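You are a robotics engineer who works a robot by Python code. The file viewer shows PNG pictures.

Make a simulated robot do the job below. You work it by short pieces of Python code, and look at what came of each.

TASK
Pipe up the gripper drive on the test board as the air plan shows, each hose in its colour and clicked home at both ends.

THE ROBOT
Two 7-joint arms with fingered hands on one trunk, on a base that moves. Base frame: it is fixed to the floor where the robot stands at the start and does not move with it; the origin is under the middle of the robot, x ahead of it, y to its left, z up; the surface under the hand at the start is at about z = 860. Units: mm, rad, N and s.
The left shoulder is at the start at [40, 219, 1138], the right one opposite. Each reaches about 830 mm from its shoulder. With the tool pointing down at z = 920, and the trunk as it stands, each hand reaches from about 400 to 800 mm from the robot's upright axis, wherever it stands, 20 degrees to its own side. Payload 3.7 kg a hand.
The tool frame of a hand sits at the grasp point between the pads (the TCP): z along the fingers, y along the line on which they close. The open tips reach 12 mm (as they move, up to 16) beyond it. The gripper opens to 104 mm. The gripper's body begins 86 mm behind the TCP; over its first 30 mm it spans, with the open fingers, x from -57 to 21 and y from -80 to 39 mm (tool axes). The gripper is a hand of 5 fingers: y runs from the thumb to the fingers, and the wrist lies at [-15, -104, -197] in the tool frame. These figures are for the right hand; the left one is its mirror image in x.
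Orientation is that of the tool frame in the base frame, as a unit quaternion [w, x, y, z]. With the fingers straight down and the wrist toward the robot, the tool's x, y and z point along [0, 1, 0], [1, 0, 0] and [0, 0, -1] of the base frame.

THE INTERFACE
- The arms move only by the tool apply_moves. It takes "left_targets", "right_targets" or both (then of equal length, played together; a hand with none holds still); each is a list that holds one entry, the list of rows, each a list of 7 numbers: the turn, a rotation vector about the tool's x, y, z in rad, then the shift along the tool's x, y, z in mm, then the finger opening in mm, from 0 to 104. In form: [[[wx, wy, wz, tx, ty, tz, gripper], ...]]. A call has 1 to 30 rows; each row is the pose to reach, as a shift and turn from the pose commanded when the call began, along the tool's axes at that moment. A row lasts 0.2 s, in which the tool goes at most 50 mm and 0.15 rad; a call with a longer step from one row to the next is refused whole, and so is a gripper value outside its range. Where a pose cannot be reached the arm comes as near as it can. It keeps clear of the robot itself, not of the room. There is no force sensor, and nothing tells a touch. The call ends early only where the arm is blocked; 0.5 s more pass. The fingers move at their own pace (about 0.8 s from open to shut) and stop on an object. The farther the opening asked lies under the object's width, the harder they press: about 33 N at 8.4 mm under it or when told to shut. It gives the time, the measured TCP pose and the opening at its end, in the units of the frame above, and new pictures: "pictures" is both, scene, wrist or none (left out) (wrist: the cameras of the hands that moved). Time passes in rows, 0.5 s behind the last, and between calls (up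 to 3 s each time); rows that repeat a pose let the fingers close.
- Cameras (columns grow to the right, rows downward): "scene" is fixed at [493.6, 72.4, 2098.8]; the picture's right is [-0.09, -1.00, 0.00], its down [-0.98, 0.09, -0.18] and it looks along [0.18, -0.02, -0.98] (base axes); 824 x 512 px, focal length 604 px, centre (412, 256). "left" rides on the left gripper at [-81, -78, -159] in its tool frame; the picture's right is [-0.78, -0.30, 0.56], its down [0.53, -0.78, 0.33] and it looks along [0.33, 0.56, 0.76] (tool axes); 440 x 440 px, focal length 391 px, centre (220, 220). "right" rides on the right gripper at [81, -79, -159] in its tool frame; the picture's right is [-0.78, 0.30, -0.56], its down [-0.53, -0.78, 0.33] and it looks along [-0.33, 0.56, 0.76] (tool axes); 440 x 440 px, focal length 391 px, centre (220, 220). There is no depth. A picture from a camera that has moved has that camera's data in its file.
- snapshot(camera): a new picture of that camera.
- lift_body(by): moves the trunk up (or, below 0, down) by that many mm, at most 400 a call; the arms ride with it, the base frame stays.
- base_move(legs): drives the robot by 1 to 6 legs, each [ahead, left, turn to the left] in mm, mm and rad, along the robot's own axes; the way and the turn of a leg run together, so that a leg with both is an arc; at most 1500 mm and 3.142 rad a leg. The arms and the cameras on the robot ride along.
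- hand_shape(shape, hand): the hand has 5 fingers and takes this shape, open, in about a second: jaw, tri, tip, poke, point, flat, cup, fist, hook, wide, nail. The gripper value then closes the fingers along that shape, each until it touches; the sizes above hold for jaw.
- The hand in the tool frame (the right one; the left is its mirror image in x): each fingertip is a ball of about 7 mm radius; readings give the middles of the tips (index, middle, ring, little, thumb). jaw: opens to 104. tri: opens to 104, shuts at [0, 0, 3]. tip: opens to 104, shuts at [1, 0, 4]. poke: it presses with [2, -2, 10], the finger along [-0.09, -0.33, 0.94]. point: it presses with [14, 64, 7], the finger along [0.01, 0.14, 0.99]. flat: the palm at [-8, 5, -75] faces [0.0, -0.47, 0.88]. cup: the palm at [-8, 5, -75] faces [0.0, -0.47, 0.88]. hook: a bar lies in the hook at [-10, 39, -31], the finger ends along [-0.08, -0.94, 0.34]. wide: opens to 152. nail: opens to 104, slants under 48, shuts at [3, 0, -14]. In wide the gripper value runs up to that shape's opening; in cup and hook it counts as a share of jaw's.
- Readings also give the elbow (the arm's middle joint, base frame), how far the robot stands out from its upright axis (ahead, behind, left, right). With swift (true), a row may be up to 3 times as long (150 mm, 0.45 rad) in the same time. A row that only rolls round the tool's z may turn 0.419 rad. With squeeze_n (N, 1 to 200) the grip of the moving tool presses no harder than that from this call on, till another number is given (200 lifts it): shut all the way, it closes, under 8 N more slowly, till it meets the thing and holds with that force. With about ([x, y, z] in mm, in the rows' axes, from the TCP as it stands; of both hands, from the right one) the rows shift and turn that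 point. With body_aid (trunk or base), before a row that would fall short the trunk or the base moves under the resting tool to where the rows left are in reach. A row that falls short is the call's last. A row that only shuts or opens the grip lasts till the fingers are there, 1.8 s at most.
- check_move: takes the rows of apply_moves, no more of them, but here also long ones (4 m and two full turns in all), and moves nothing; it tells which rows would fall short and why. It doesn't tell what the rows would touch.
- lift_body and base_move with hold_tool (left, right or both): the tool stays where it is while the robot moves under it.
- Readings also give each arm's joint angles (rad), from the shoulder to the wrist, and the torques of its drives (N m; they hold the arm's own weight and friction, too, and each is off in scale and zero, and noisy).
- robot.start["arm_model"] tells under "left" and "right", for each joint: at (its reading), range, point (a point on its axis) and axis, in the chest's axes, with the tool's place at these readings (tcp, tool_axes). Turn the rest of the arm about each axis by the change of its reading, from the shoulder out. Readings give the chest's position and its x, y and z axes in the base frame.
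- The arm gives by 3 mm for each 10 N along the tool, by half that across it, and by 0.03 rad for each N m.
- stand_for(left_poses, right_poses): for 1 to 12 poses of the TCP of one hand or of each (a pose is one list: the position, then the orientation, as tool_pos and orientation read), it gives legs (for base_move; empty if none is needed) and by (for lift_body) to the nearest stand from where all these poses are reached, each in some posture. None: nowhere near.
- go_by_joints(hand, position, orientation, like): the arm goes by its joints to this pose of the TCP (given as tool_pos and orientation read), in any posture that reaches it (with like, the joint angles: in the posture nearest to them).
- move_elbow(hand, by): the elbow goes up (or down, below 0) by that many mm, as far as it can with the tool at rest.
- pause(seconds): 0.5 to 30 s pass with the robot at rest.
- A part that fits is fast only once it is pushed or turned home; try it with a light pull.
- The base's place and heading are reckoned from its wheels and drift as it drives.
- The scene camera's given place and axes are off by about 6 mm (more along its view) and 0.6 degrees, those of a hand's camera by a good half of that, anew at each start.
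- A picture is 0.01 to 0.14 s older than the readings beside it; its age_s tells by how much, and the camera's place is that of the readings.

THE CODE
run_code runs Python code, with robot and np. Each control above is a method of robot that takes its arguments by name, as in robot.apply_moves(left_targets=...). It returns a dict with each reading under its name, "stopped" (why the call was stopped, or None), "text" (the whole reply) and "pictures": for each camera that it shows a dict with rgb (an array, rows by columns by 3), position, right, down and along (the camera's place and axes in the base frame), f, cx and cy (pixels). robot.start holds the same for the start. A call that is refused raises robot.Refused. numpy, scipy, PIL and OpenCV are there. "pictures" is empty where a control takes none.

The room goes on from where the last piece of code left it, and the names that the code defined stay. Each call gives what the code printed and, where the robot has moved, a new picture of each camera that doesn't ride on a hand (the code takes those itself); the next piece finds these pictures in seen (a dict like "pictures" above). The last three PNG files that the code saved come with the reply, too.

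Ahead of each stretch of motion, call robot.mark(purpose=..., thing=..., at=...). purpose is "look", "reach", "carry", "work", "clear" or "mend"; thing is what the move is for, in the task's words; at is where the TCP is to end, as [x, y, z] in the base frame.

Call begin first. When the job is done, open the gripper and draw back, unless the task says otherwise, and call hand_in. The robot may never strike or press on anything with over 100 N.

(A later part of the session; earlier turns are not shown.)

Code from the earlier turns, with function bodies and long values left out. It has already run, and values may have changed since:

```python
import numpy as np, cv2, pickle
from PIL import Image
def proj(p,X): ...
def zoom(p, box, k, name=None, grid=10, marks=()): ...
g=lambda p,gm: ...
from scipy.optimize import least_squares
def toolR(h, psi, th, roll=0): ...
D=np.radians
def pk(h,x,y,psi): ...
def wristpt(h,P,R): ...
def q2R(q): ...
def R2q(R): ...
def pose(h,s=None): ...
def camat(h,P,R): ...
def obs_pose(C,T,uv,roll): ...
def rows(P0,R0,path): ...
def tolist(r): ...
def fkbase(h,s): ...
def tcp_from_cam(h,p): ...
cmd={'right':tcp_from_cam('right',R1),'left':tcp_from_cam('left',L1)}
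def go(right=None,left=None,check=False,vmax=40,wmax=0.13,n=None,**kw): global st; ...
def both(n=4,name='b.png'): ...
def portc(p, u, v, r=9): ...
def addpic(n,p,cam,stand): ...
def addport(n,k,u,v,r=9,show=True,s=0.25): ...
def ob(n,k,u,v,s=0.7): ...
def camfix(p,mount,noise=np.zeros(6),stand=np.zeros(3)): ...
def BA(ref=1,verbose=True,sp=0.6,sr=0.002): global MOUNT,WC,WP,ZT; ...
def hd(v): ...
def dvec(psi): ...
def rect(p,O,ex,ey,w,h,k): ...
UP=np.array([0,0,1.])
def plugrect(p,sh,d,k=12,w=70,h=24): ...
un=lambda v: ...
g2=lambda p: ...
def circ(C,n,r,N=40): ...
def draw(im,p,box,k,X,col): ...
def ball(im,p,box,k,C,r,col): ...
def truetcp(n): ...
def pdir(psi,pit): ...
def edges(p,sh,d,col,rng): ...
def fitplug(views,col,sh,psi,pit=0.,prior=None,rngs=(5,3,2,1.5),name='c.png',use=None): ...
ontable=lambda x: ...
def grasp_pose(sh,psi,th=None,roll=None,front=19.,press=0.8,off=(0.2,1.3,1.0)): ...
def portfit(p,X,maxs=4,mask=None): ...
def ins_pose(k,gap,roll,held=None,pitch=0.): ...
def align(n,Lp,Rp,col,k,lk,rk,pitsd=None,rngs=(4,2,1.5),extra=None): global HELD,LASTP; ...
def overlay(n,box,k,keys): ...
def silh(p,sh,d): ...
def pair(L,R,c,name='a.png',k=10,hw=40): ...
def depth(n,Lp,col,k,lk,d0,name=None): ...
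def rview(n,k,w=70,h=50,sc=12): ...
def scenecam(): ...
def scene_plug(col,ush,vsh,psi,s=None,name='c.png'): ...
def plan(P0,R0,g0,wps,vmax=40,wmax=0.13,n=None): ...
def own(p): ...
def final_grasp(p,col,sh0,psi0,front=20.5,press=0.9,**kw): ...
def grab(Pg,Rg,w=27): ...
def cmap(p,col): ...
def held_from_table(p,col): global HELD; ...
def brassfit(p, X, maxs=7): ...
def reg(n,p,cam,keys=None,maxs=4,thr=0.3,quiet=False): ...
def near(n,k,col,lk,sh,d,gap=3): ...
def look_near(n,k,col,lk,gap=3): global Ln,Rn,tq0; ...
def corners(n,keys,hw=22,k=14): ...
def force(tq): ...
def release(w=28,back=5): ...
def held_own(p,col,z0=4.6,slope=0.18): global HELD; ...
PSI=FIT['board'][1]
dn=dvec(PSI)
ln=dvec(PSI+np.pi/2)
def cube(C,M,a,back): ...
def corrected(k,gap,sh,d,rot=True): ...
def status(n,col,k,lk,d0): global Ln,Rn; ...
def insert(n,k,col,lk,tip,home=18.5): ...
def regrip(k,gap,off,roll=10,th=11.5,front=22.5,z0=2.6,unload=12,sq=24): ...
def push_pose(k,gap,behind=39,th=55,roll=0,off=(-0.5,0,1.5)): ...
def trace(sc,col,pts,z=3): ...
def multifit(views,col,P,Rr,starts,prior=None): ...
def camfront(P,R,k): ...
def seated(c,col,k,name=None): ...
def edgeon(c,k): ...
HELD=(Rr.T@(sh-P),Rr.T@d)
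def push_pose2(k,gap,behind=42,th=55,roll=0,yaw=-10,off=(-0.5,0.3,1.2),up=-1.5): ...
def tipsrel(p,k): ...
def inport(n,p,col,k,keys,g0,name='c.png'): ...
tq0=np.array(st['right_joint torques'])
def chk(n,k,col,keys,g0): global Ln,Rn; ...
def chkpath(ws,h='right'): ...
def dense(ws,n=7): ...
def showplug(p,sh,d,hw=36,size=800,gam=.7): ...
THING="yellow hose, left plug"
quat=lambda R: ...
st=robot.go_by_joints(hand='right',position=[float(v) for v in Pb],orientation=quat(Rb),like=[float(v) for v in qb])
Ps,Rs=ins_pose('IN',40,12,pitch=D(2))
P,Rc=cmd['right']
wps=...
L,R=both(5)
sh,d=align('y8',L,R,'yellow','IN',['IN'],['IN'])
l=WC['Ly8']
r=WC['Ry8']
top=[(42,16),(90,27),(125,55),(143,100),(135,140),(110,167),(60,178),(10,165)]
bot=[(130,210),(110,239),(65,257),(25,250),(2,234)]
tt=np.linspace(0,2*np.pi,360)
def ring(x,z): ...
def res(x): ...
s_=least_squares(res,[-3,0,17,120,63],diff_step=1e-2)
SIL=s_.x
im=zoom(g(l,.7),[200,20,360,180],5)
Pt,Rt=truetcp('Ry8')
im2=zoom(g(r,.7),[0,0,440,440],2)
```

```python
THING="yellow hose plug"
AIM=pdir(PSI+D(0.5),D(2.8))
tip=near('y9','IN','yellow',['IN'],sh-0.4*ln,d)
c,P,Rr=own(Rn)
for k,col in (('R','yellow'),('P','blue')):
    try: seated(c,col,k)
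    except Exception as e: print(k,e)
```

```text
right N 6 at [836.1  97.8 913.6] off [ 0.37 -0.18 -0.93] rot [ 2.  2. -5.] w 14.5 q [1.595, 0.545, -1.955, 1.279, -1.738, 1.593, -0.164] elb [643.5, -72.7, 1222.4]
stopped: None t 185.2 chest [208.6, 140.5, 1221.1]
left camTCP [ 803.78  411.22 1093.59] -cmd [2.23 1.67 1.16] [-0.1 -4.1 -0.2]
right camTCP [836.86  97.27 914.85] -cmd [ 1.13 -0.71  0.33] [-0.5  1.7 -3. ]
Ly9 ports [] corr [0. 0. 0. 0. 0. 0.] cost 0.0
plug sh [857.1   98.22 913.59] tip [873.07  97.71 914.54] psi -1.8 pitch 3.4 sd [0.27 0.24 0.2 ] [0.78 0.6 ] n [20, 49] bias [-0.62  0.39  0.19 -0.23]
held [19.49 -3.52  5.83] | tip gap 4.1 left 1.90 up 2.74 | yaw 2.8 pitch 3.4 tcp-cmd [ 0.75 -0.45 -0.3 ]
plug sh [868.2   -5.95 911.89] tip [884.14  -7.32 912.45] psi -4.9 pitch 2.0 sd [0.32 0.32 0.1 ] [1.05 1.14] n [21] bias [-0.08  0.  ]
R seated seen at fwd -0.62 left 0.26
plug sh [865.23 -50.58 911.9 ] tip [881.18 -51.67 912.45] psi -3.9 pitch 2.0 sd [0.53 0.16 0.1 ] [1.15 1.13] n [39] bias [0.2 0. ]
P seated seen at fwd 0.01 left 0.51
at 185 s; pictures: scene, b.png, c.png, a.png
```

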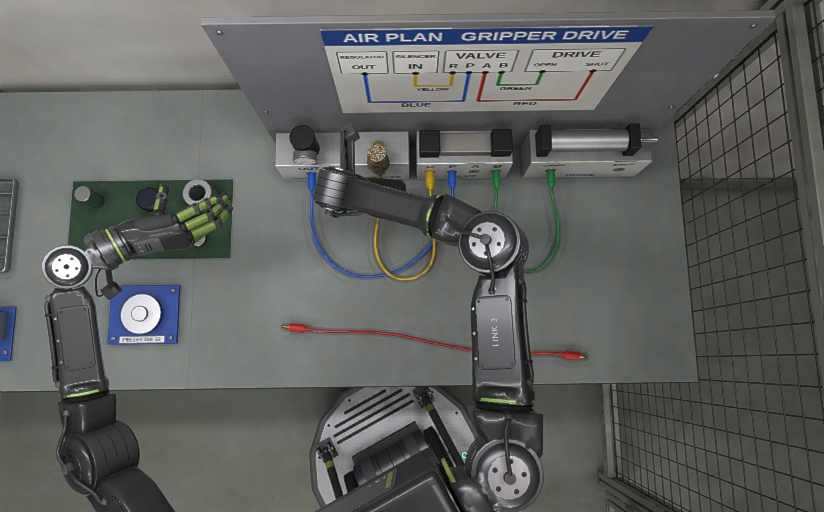

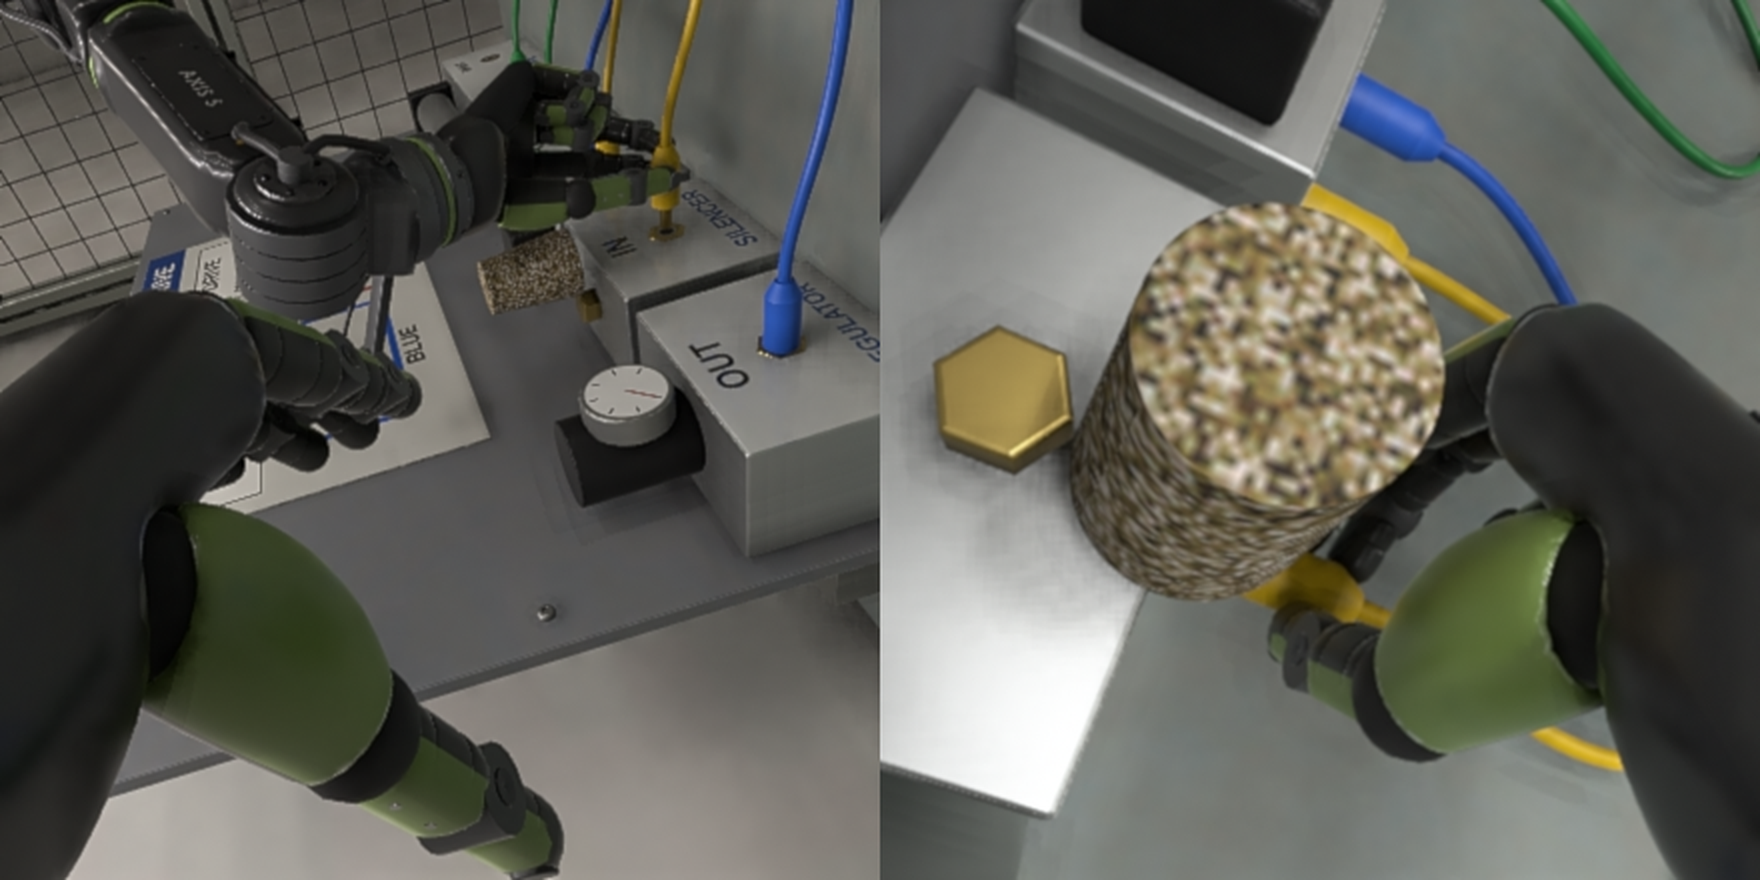

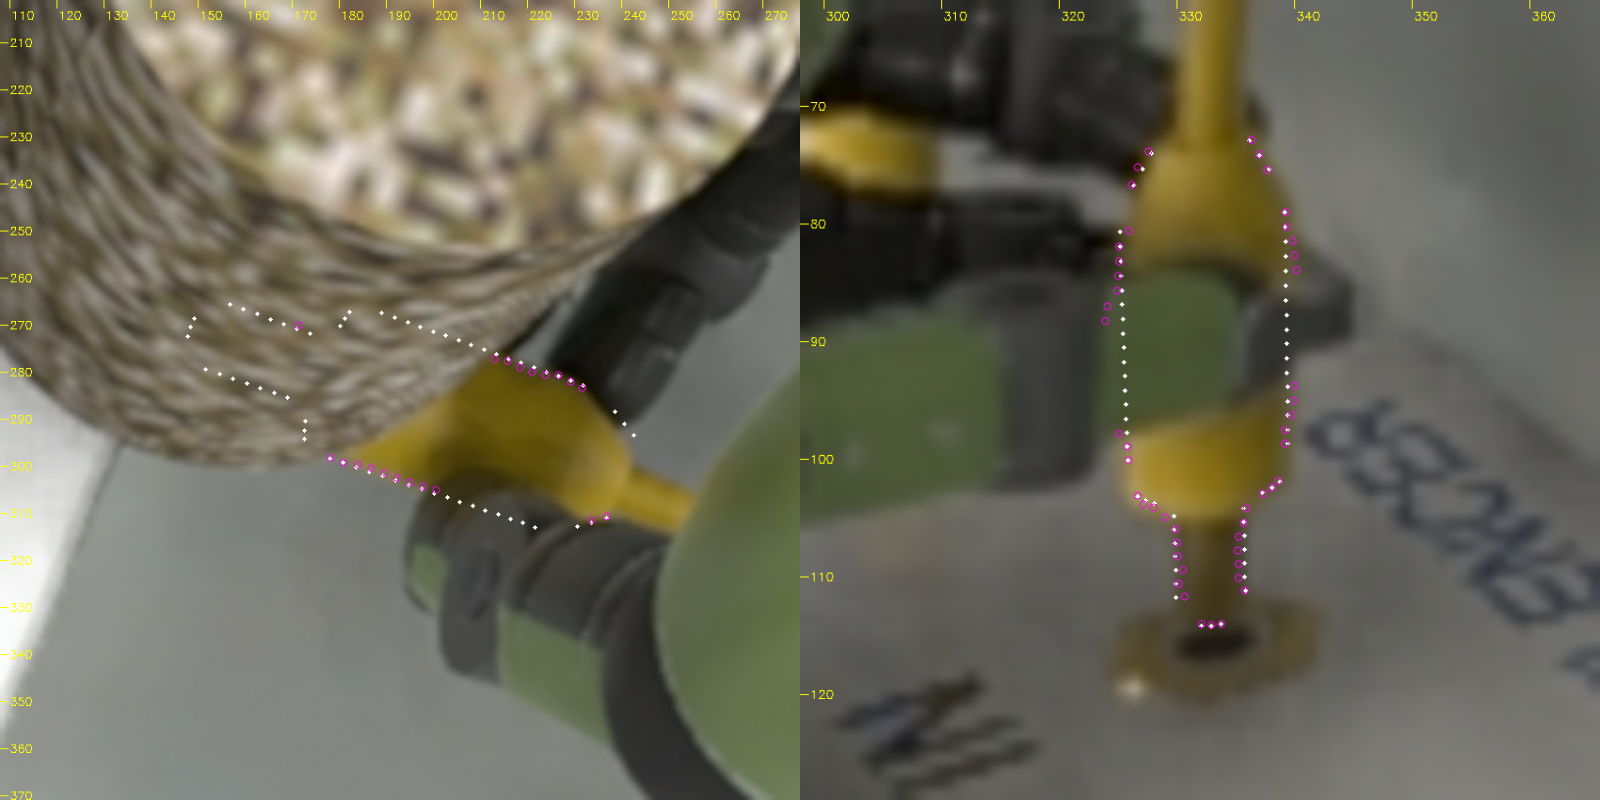

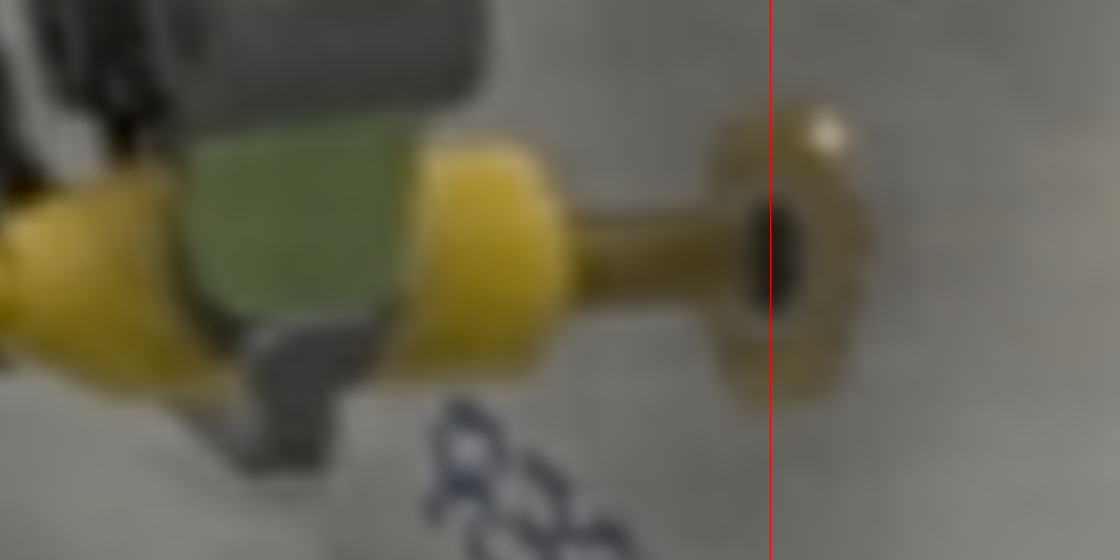

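```python
l=dict(WC['Ly8'],rgb=Ln['rgb'])
t_=P+Rr@(HELD[0]+16*HELD[1])-WP['IN'];print('dead reckoned',-t_@dn,t_@ln-0.4,t_[2])
d_=Rr@HELD[1]
sh,psi,pit=fitplug([c,l],'yellow',P+Rr@HELD[0],np.arctan2(d_[1],d_[0]),np.arcsin(d_[2]),prior=lambda x:[(x[3]-np.arctan2(d_[1],d_[0]))/.01],rngs=(2,1.5))
t_=sh+16*pdir(psi,pit)-WP['IN'];print('fit',-t_@dn,t_@ln-0.4,t_[2],Rr.T@(sh-P))
print(proj(l,WP['IN']))
```

```text
dead reckoned 3.7364073226545957 -0.3514442229805364 0.7633573517509831
plug sh [857.32  97.7  911.73] tip [873.28  97.14 912.71] psi -2.0 pitch 3.5 sd [0.3  0.35 0.22] [1.16 0.74] n [20, 47] bias [-0.21 -0.    0.22 -0.24]
fit 3.853432421558933 0.9492016389250569 0.9175051924227091 [19.39 -2.65  7.56]
[333.35 115.9 ]
at 185 s; pictures: c.png
```

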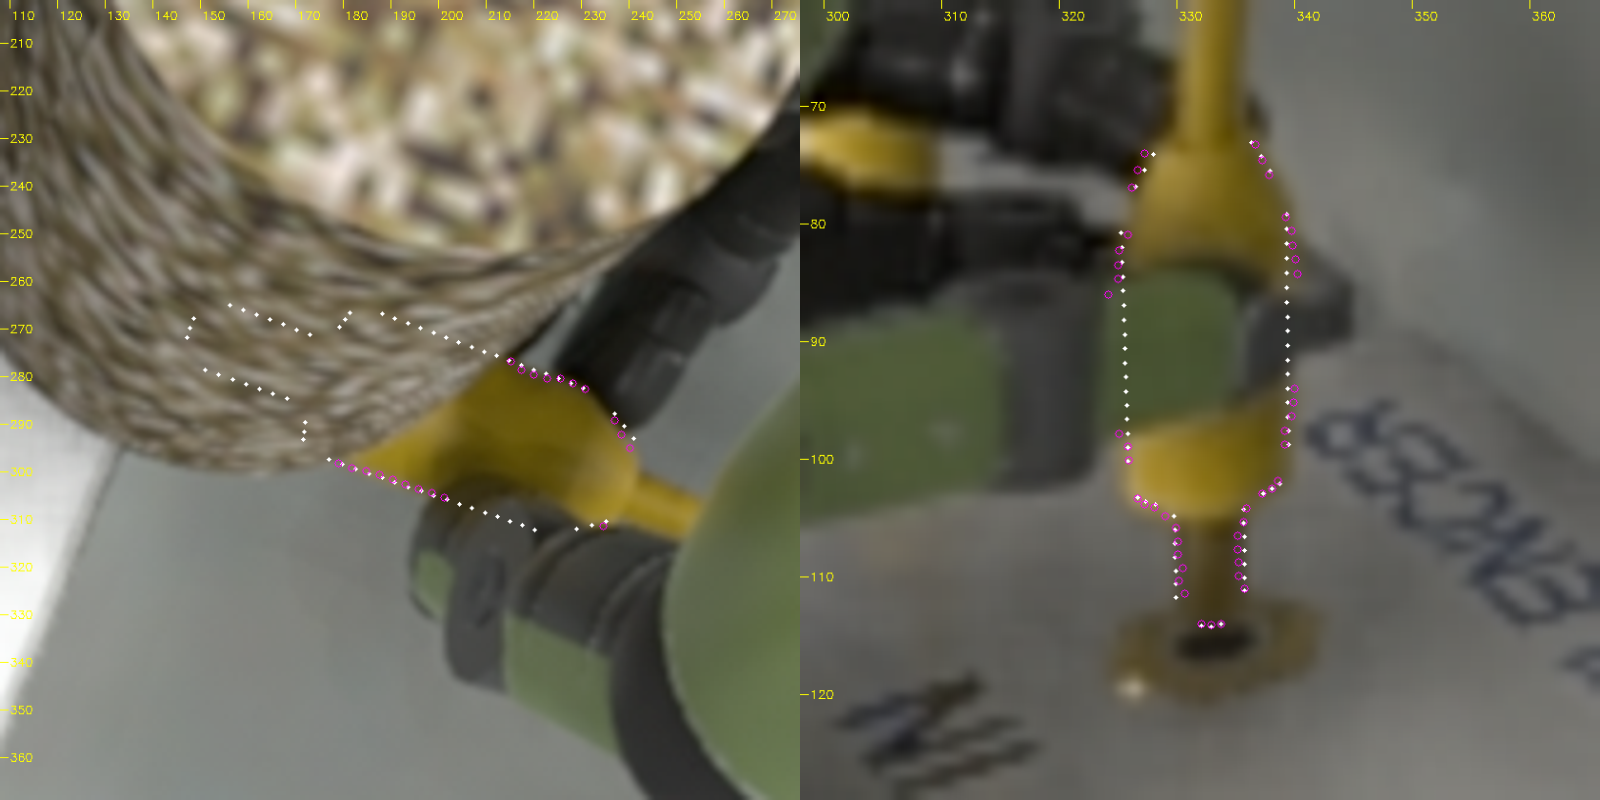

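```python
P,R=cmd['right'];cc=-0.4*ln-0.7*UP
go(right=[(P+cc+1*dn,R,0,1.5),(P+cc+12*dn,R,0,3)])
def status2(col,k,g0,lref):
    global Ln,Rn
    Ln,Rn=both(4);F=force(tq0);c,P,R=own(Rn);l=dict(WC[lref],rgb=Ln['rgb'])
    print('tips',st['right_fingertips'][0],st['right_fingertips'][1],st['right_fingertips'][4],'F',F.round(1),'TCP to face %.1f'%((WP[k]-P)@dn),'cam front %.1f'%camfront(P,R,k))
    Image.fromarray(np.hstack([showplug(l,WP[k]-g0*dn,pdir(PSI,D(1)),hw=50),showplug(c,WP[k]-g0*dn,pdir(PSI,D(1)),hw=50)])).save('a.png');return F
status2('yellow','IN',10,'Ly8')
```

```text
right N 7 at [845.1  96.2 913.6] off [-2.56 -0.42 -0.23] rot [ 0.  8. -4.] w 13.9 q [1.588, 0.531, -1.953, 1.227, -1.737, 1.587, -0.202] elb [644.1, -68.6, 1219.5]
stopped: None t 186.7 chest [207.5, 140.1, 1220.3]
left camTCP [ 803.01  411.45 1093.79] -cmd [1.46 1.91 1.36] [-0.2 -4.7  0. ]
right camTCP [846.42  96.19 913.49] -cmd [-1.24 -0.43 -0.34] [-2.2  3.3 -1.7]
tips [8.5, 12.5, 3.1] [-9.4, 13.0, 3.0] [-2.0, -13.1, 2.6] F [ 5.4  0.4 -0.9] TCP to face 31.2 cam front 35.1
at 187 s; pictures: scene, b.png, a.png
```

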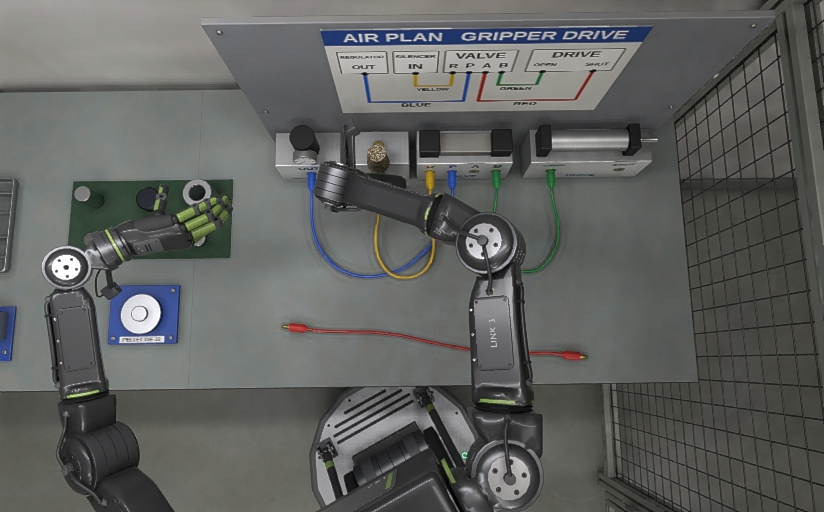

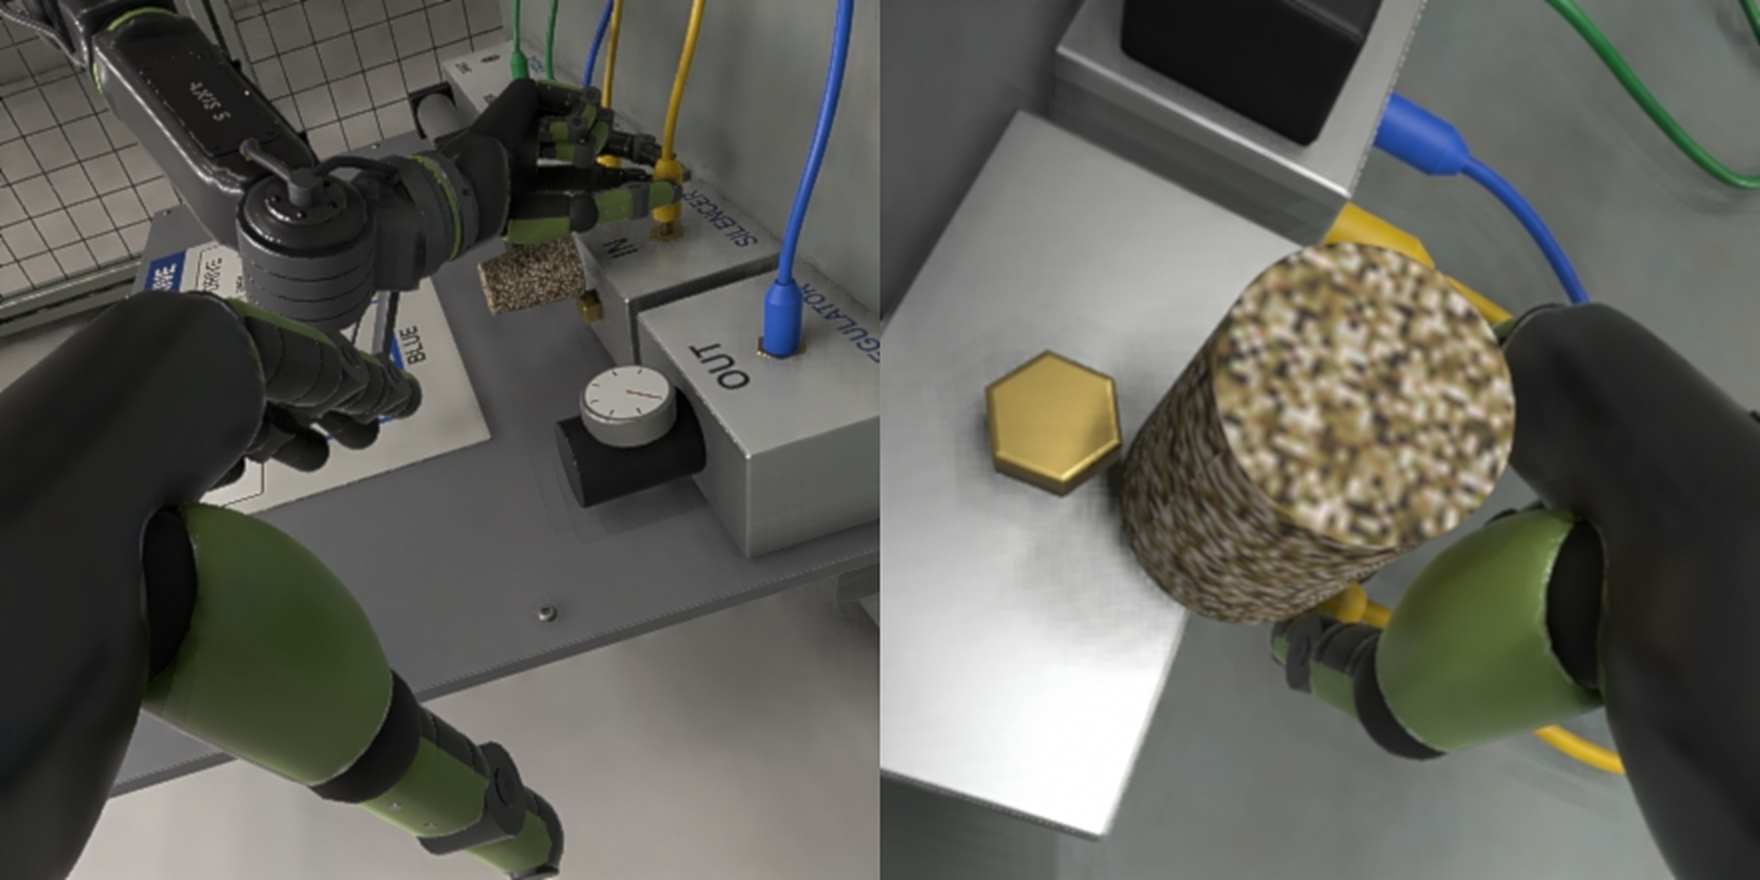

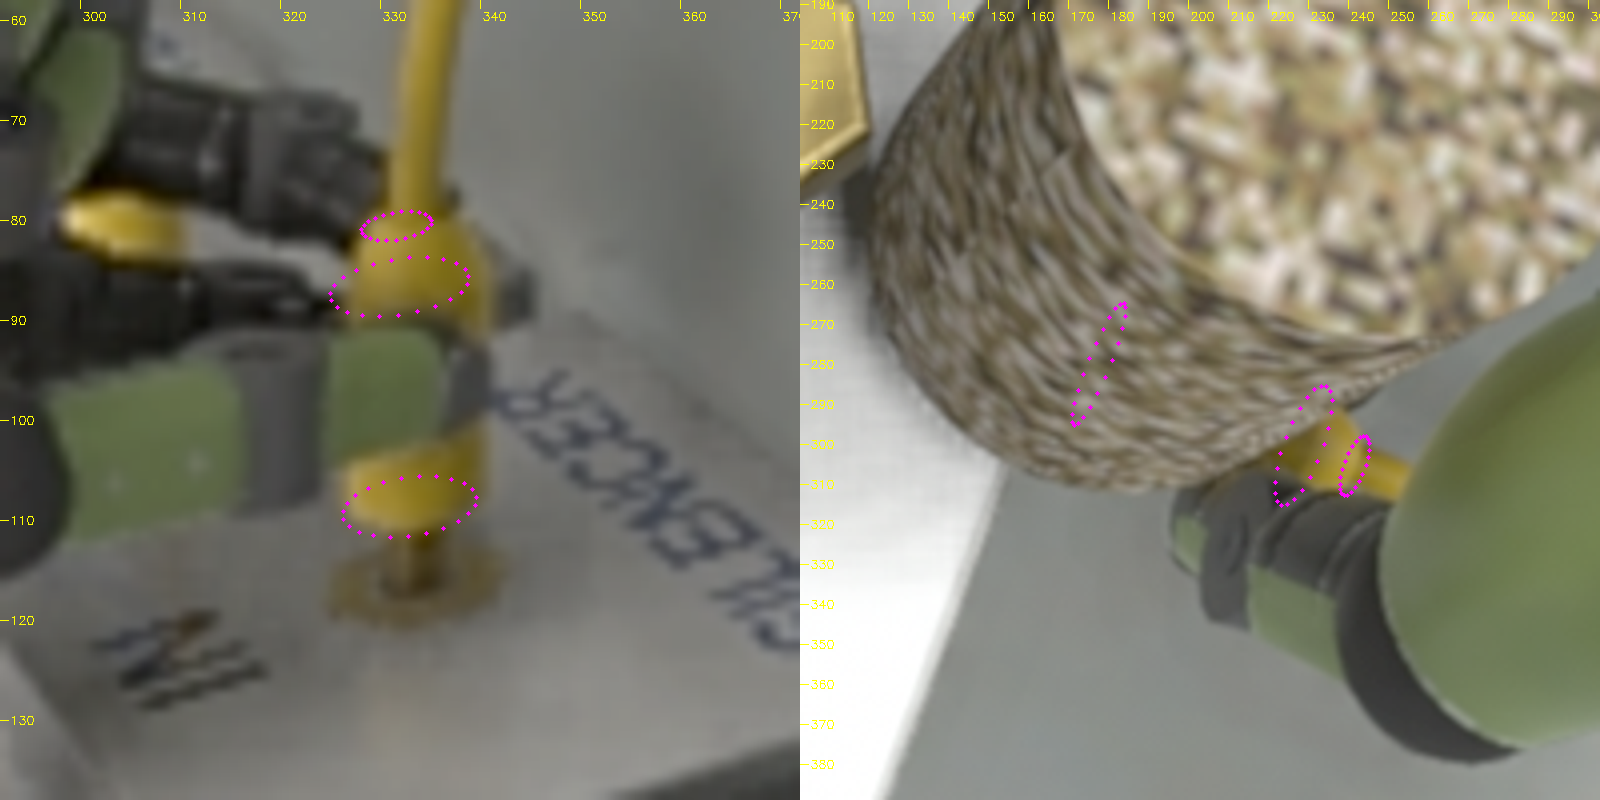

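```python
P,R=cmd['right']
go(right=[(P+6*dn+0.6*UP,R,0,2.5)])
F=status2('yellow','IN',6,'Ly8')
Pp,Rp=push_pose2('IN',5.5,yaw=-8,roll=8,up=-2.0)
P,R=cmd['right']
wps=[(P-4*dn,R,0,5),(P-5*dn,R,26,None,1.3),(Pp,Rp,20)]
go(right=wps+[(Pp+24*dn+4*UP,Rp,20)],wmax=0.12,check=True)
```

```text
right N 4 at [848.9  96.6 913.8] off [-4.74  0.46 -0.63] rot [-1. 11. -4.] w 12.6 q [1.585, 0.518, -1.951, 1.19, -1.735, 1.587, -0.229] elb [645.1, -61.4, 1218.4]
stopped: None t 187.6 chest [207.6, 140.3, 1221.3]
left camTCP [ 803.09  411.53 1093.8 ] -cmd [1.53 1.99 1.37] [-0.3 -4.6 -0.1]
right camTCP [850.77  95.75 914.3 ] -cmd [-2.87 -0.39 -0.13] [-2.9  7.  -3.5]
tips [8.9, 12.2, 2.9] [-9.1, 13.1, 4.1] [-1.4, -13.2, 3.3] F [ 9.   1.3 -1.2] TCP to face 27.1 cam front 39.8
11 every row is in reach
right fingertips at the last pose, as now bent (base frame): [[856.0, 83.0, 918.0], [847.0, 87.0, 903.0], [785.0, 114.0, 932.0], [775.0, 119.0, 925.0], [856.0, 110.0, 913.0]]
at 188 s; pictures: scene, b.png, a.png
```

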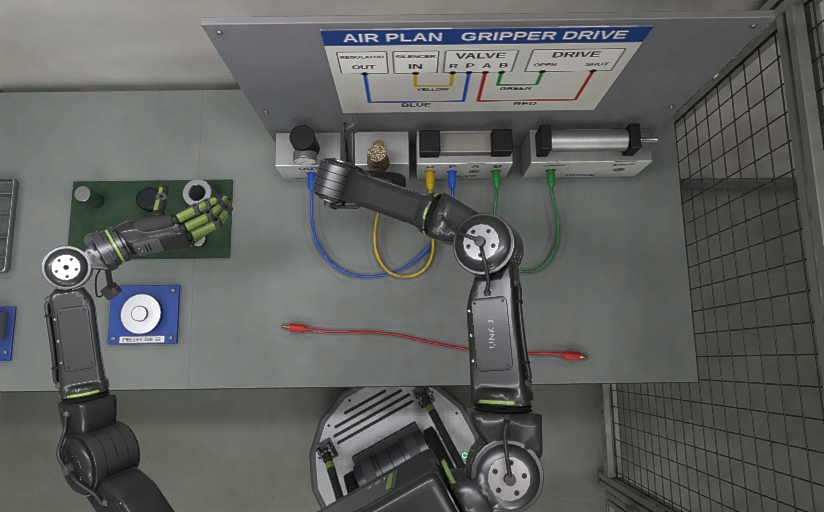

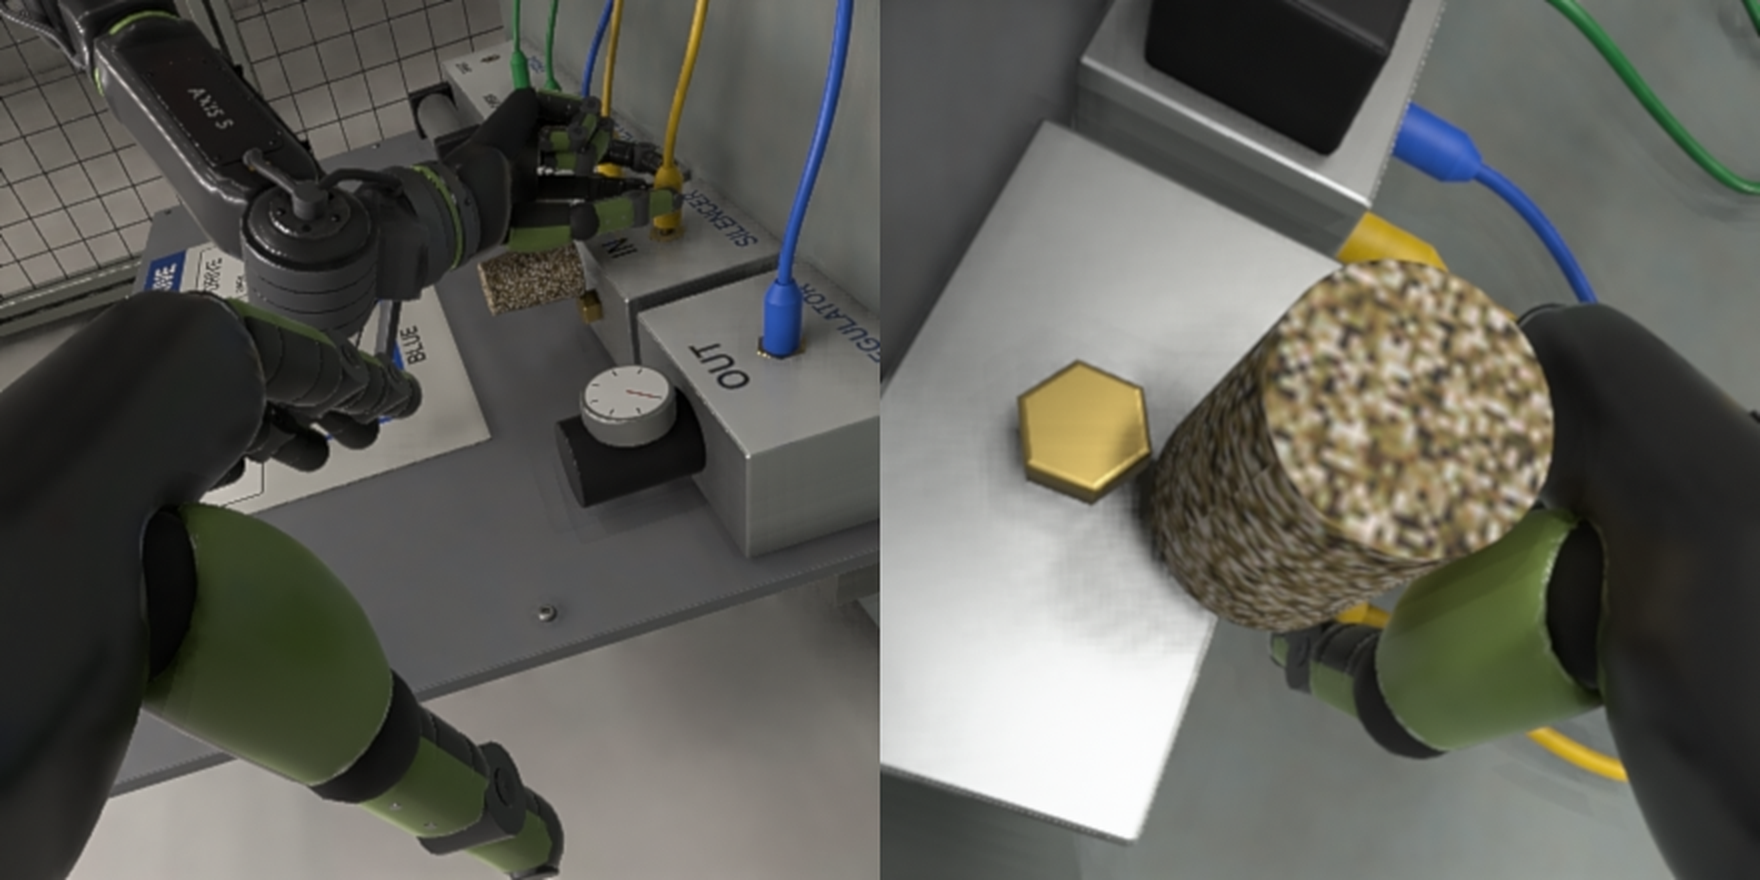

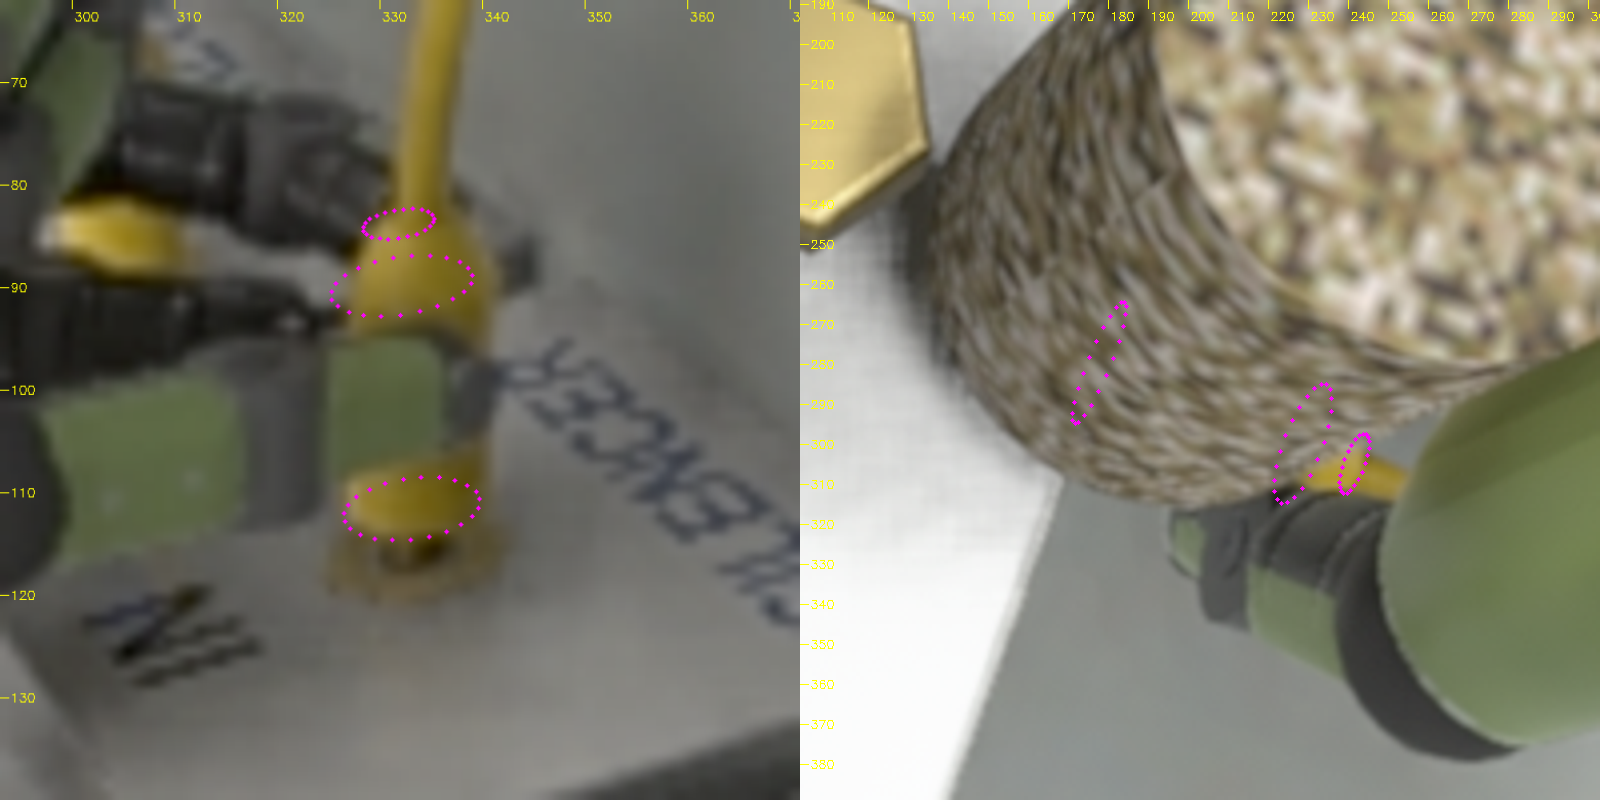

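```python
Pp,Rp=push_pose2('IN',6.0,yaw=-8,roll=8,up=-2.2,off=(0,0.3,0))
robot.mark(purpose="work",thing="yellow hose plug into IN, push from the tail",at=[float(v) for v in Pp+6*dn])
go(right=[(P-5*dn,R,0,5),(P-5.5*dn,R,26,None,1.3),(Pp,Rp,20)],wmax=0.12)
L,R=both();print(st['right_fingertips'])
c,P,Rr=tipsrel(R,'IN');gp=inport('Ry10',R,'yellow','IN',['A'],6)
r=WC['Ry10'];seated(r,'yellow','R');seated(r,'blue','P')
```

```text
right N 11 at [825.6  99.  911. ] off [-0.6  -0.49 -0.06] rot [ 3.  1. -0.] w 20.4 q [1.513, 0.37, -2.149, 1.468, -2.173, 1.789, 0.703] elb [642.4, -15.5, 1193.7]
stopped: None t 190.8 chest [209.6, 141.1, 1220.9]
left camTCP [ 803.58  411.62 1093.56] -cmd [2.03 2.08 1.13] [-0.4 -4.2 -0.2]
right camTCP [827.46  97.1  912.38] -cmd [ 1.26 -2.4   1.31] [-0.5 -2.2  1.8]
[[8.5, 17.0, 4.2], [-9.3, 16.4, 4.2], [-25.4, -7.5, -54.8], [-36.3, -8.1, -61.9], [0.8, -17.2, 3.1]]
tips (gap,left,up) [[44.7, -20.0, 2.0], [54.4, -15.9, -12.3], [45.2, 15.1, 1.2]]
  Ry10 A [188.38  66.94] q 0.07 shift [-1.9  -0.32] 
Ry10 ports ['A'] corr [-0.82 -0.01 -0.48  0.62  0.94 -1.09] cost 0.9
plug sh [869.97  96.03 911.82] tip [885.9   94.69 912.43] psi -4.8 pitch 2.2 sd [0.38 0.18 0.37] [0.95 2.55] n [52] bias [ 0.17 -0.25]
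GAP 7.1 left -0.0 up 0.0 yaw -0.2 pitch 2.2
plug sh [870.26  -6.79 911.9 ] tip [886.19  -8.07 912.52] psi -4.6 pitch 2.2 sd [0.25 0.22 0.1 ] [1.26 1.18] n [43] bias [0.06 0.  ]
R seated seen at fwd 1.49 left -0.41
plug sh [865.51 -51.4  911.9 ] tip [881.47 -52.39 912.52] psi -3.5 pitch 2.2 sd [0.25 0.22 0.1 ] [1.55 1.16] n [46] bias [0.03 0.  ]
P seated seen at fwd 0.35 left -0.29
at 191 s; pictures: scene, b.png, c.png
```

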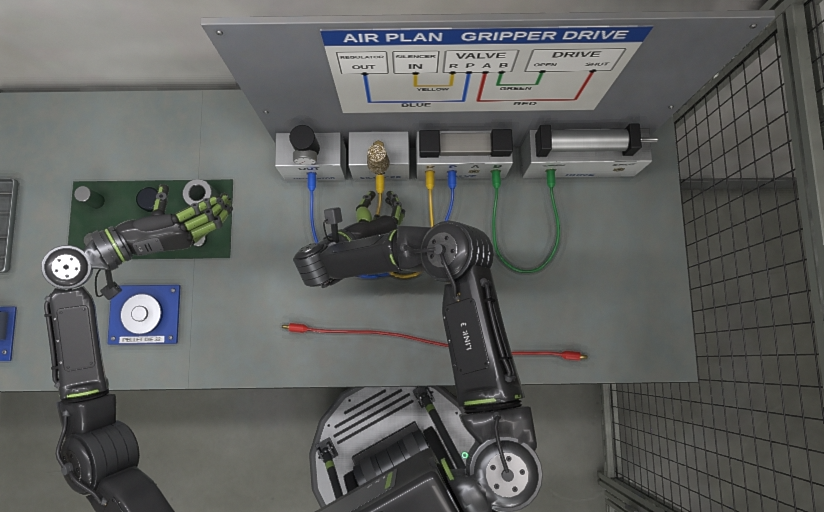

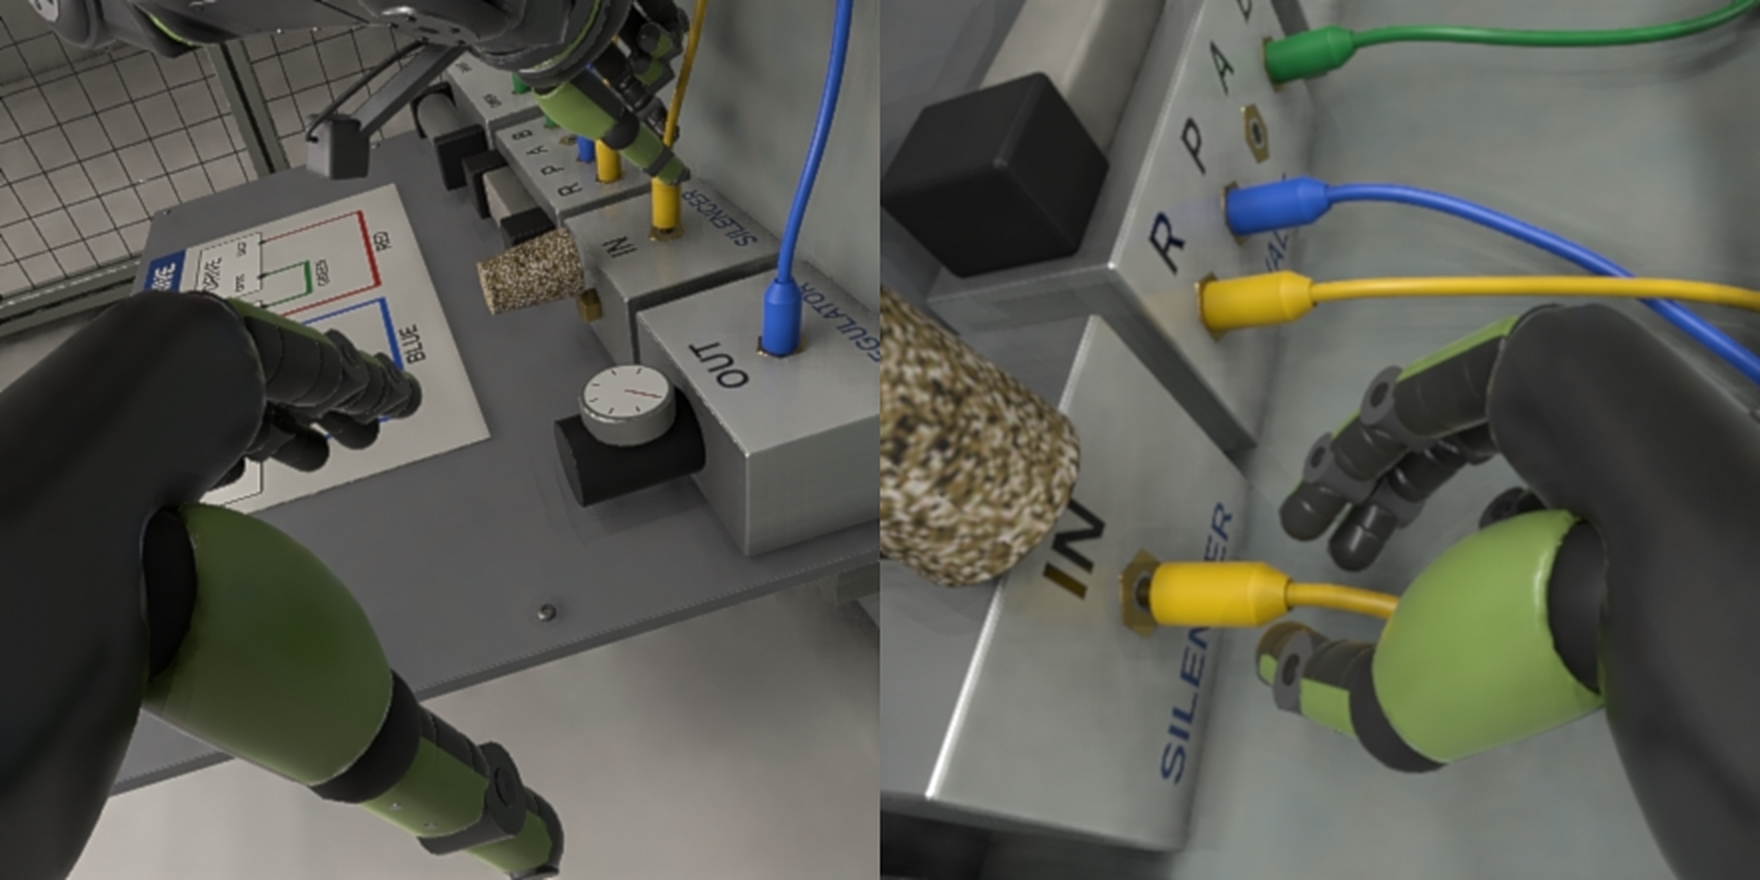

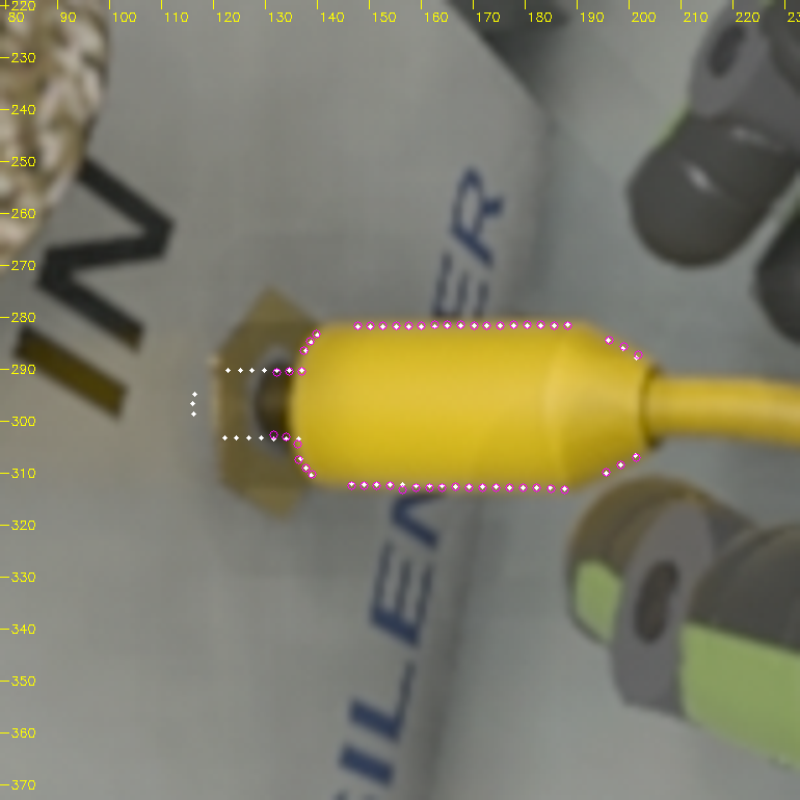

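```python
P,R=cmd['right'];P1=P-3*dn+1.6*ln+0.3*UP
go(right=[(P1,R,14,2)])
go(right=[(P1,R,0)],n=2,squeeze_n=20)
tq0=np.array(st['right_joint torques'])
gp,F=chk('Ry11','IN','yellow',['A'],7)
```

```text
right N 4 at [823.1 101.7 910.7] off [-0.24  0.37 -0.66] rot [ 3.  1. -0.] w 13.4 q [1.513, 0.365, -2.145, 1.473, -2.169, 1.798, 0.71] elb [643.1, -18.6, 1191.3]
stopped: None t 192.4 chest [209.6, 141.1, 1220.9]
right N 2 at [823.3 102.2 910.8] off [-0.04  0.87 -0.56] rot [ 3.  1. -0.] w 6.1 q [1.513, 0.365, -2.145, 1.473, -2.169, 1.796, 0.71] elb [643.1, -18.6, 1191.3]
stopped: None t 193.7 chest [209.7, 141.3, 1220.9]
left camTCP [ 803.58  411.62 1093.58] -cmd [2.03 2.08 1.15] [-0.4 -4.4 -0.2]
right camTCP [823.63 100.05 912.93] -cmd [ 0.29 -1.28  1.57] [ 0.9 -0.1  2.1]
[8.0, 3.9, 0.7] [-8.2, 9.3, 3.3] [-0.4, -3.7, 0.9] F [0. 0. 0.]
tips (gap,left,up) [[49.4, -4.1, 5.6], [56.9, -6.3, -9.8], [52.8, 5.0, -0.2]]
  Ry11 A [186.28  65.97] q 0.10 shift [-0.16 -0.44] 
Ry11 ports ['A'] corr [-0.01  0.11 -0.18  0.34  0.11  0.04] cost 0.0
plug sh [869.02  95.83 911.88] tip [884.89  94.33 910.56] psi -5.4 pitch -4.7 sd [0.31 0.2  0.42] [0.5  1.13] n [54] bias [ 0.13 -0.31]
GAP 8.0 left -0.3 up 0.1 yaw -0.8 pitch -4.7
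at 194 s; pictures: scene, b.png, c.png
```

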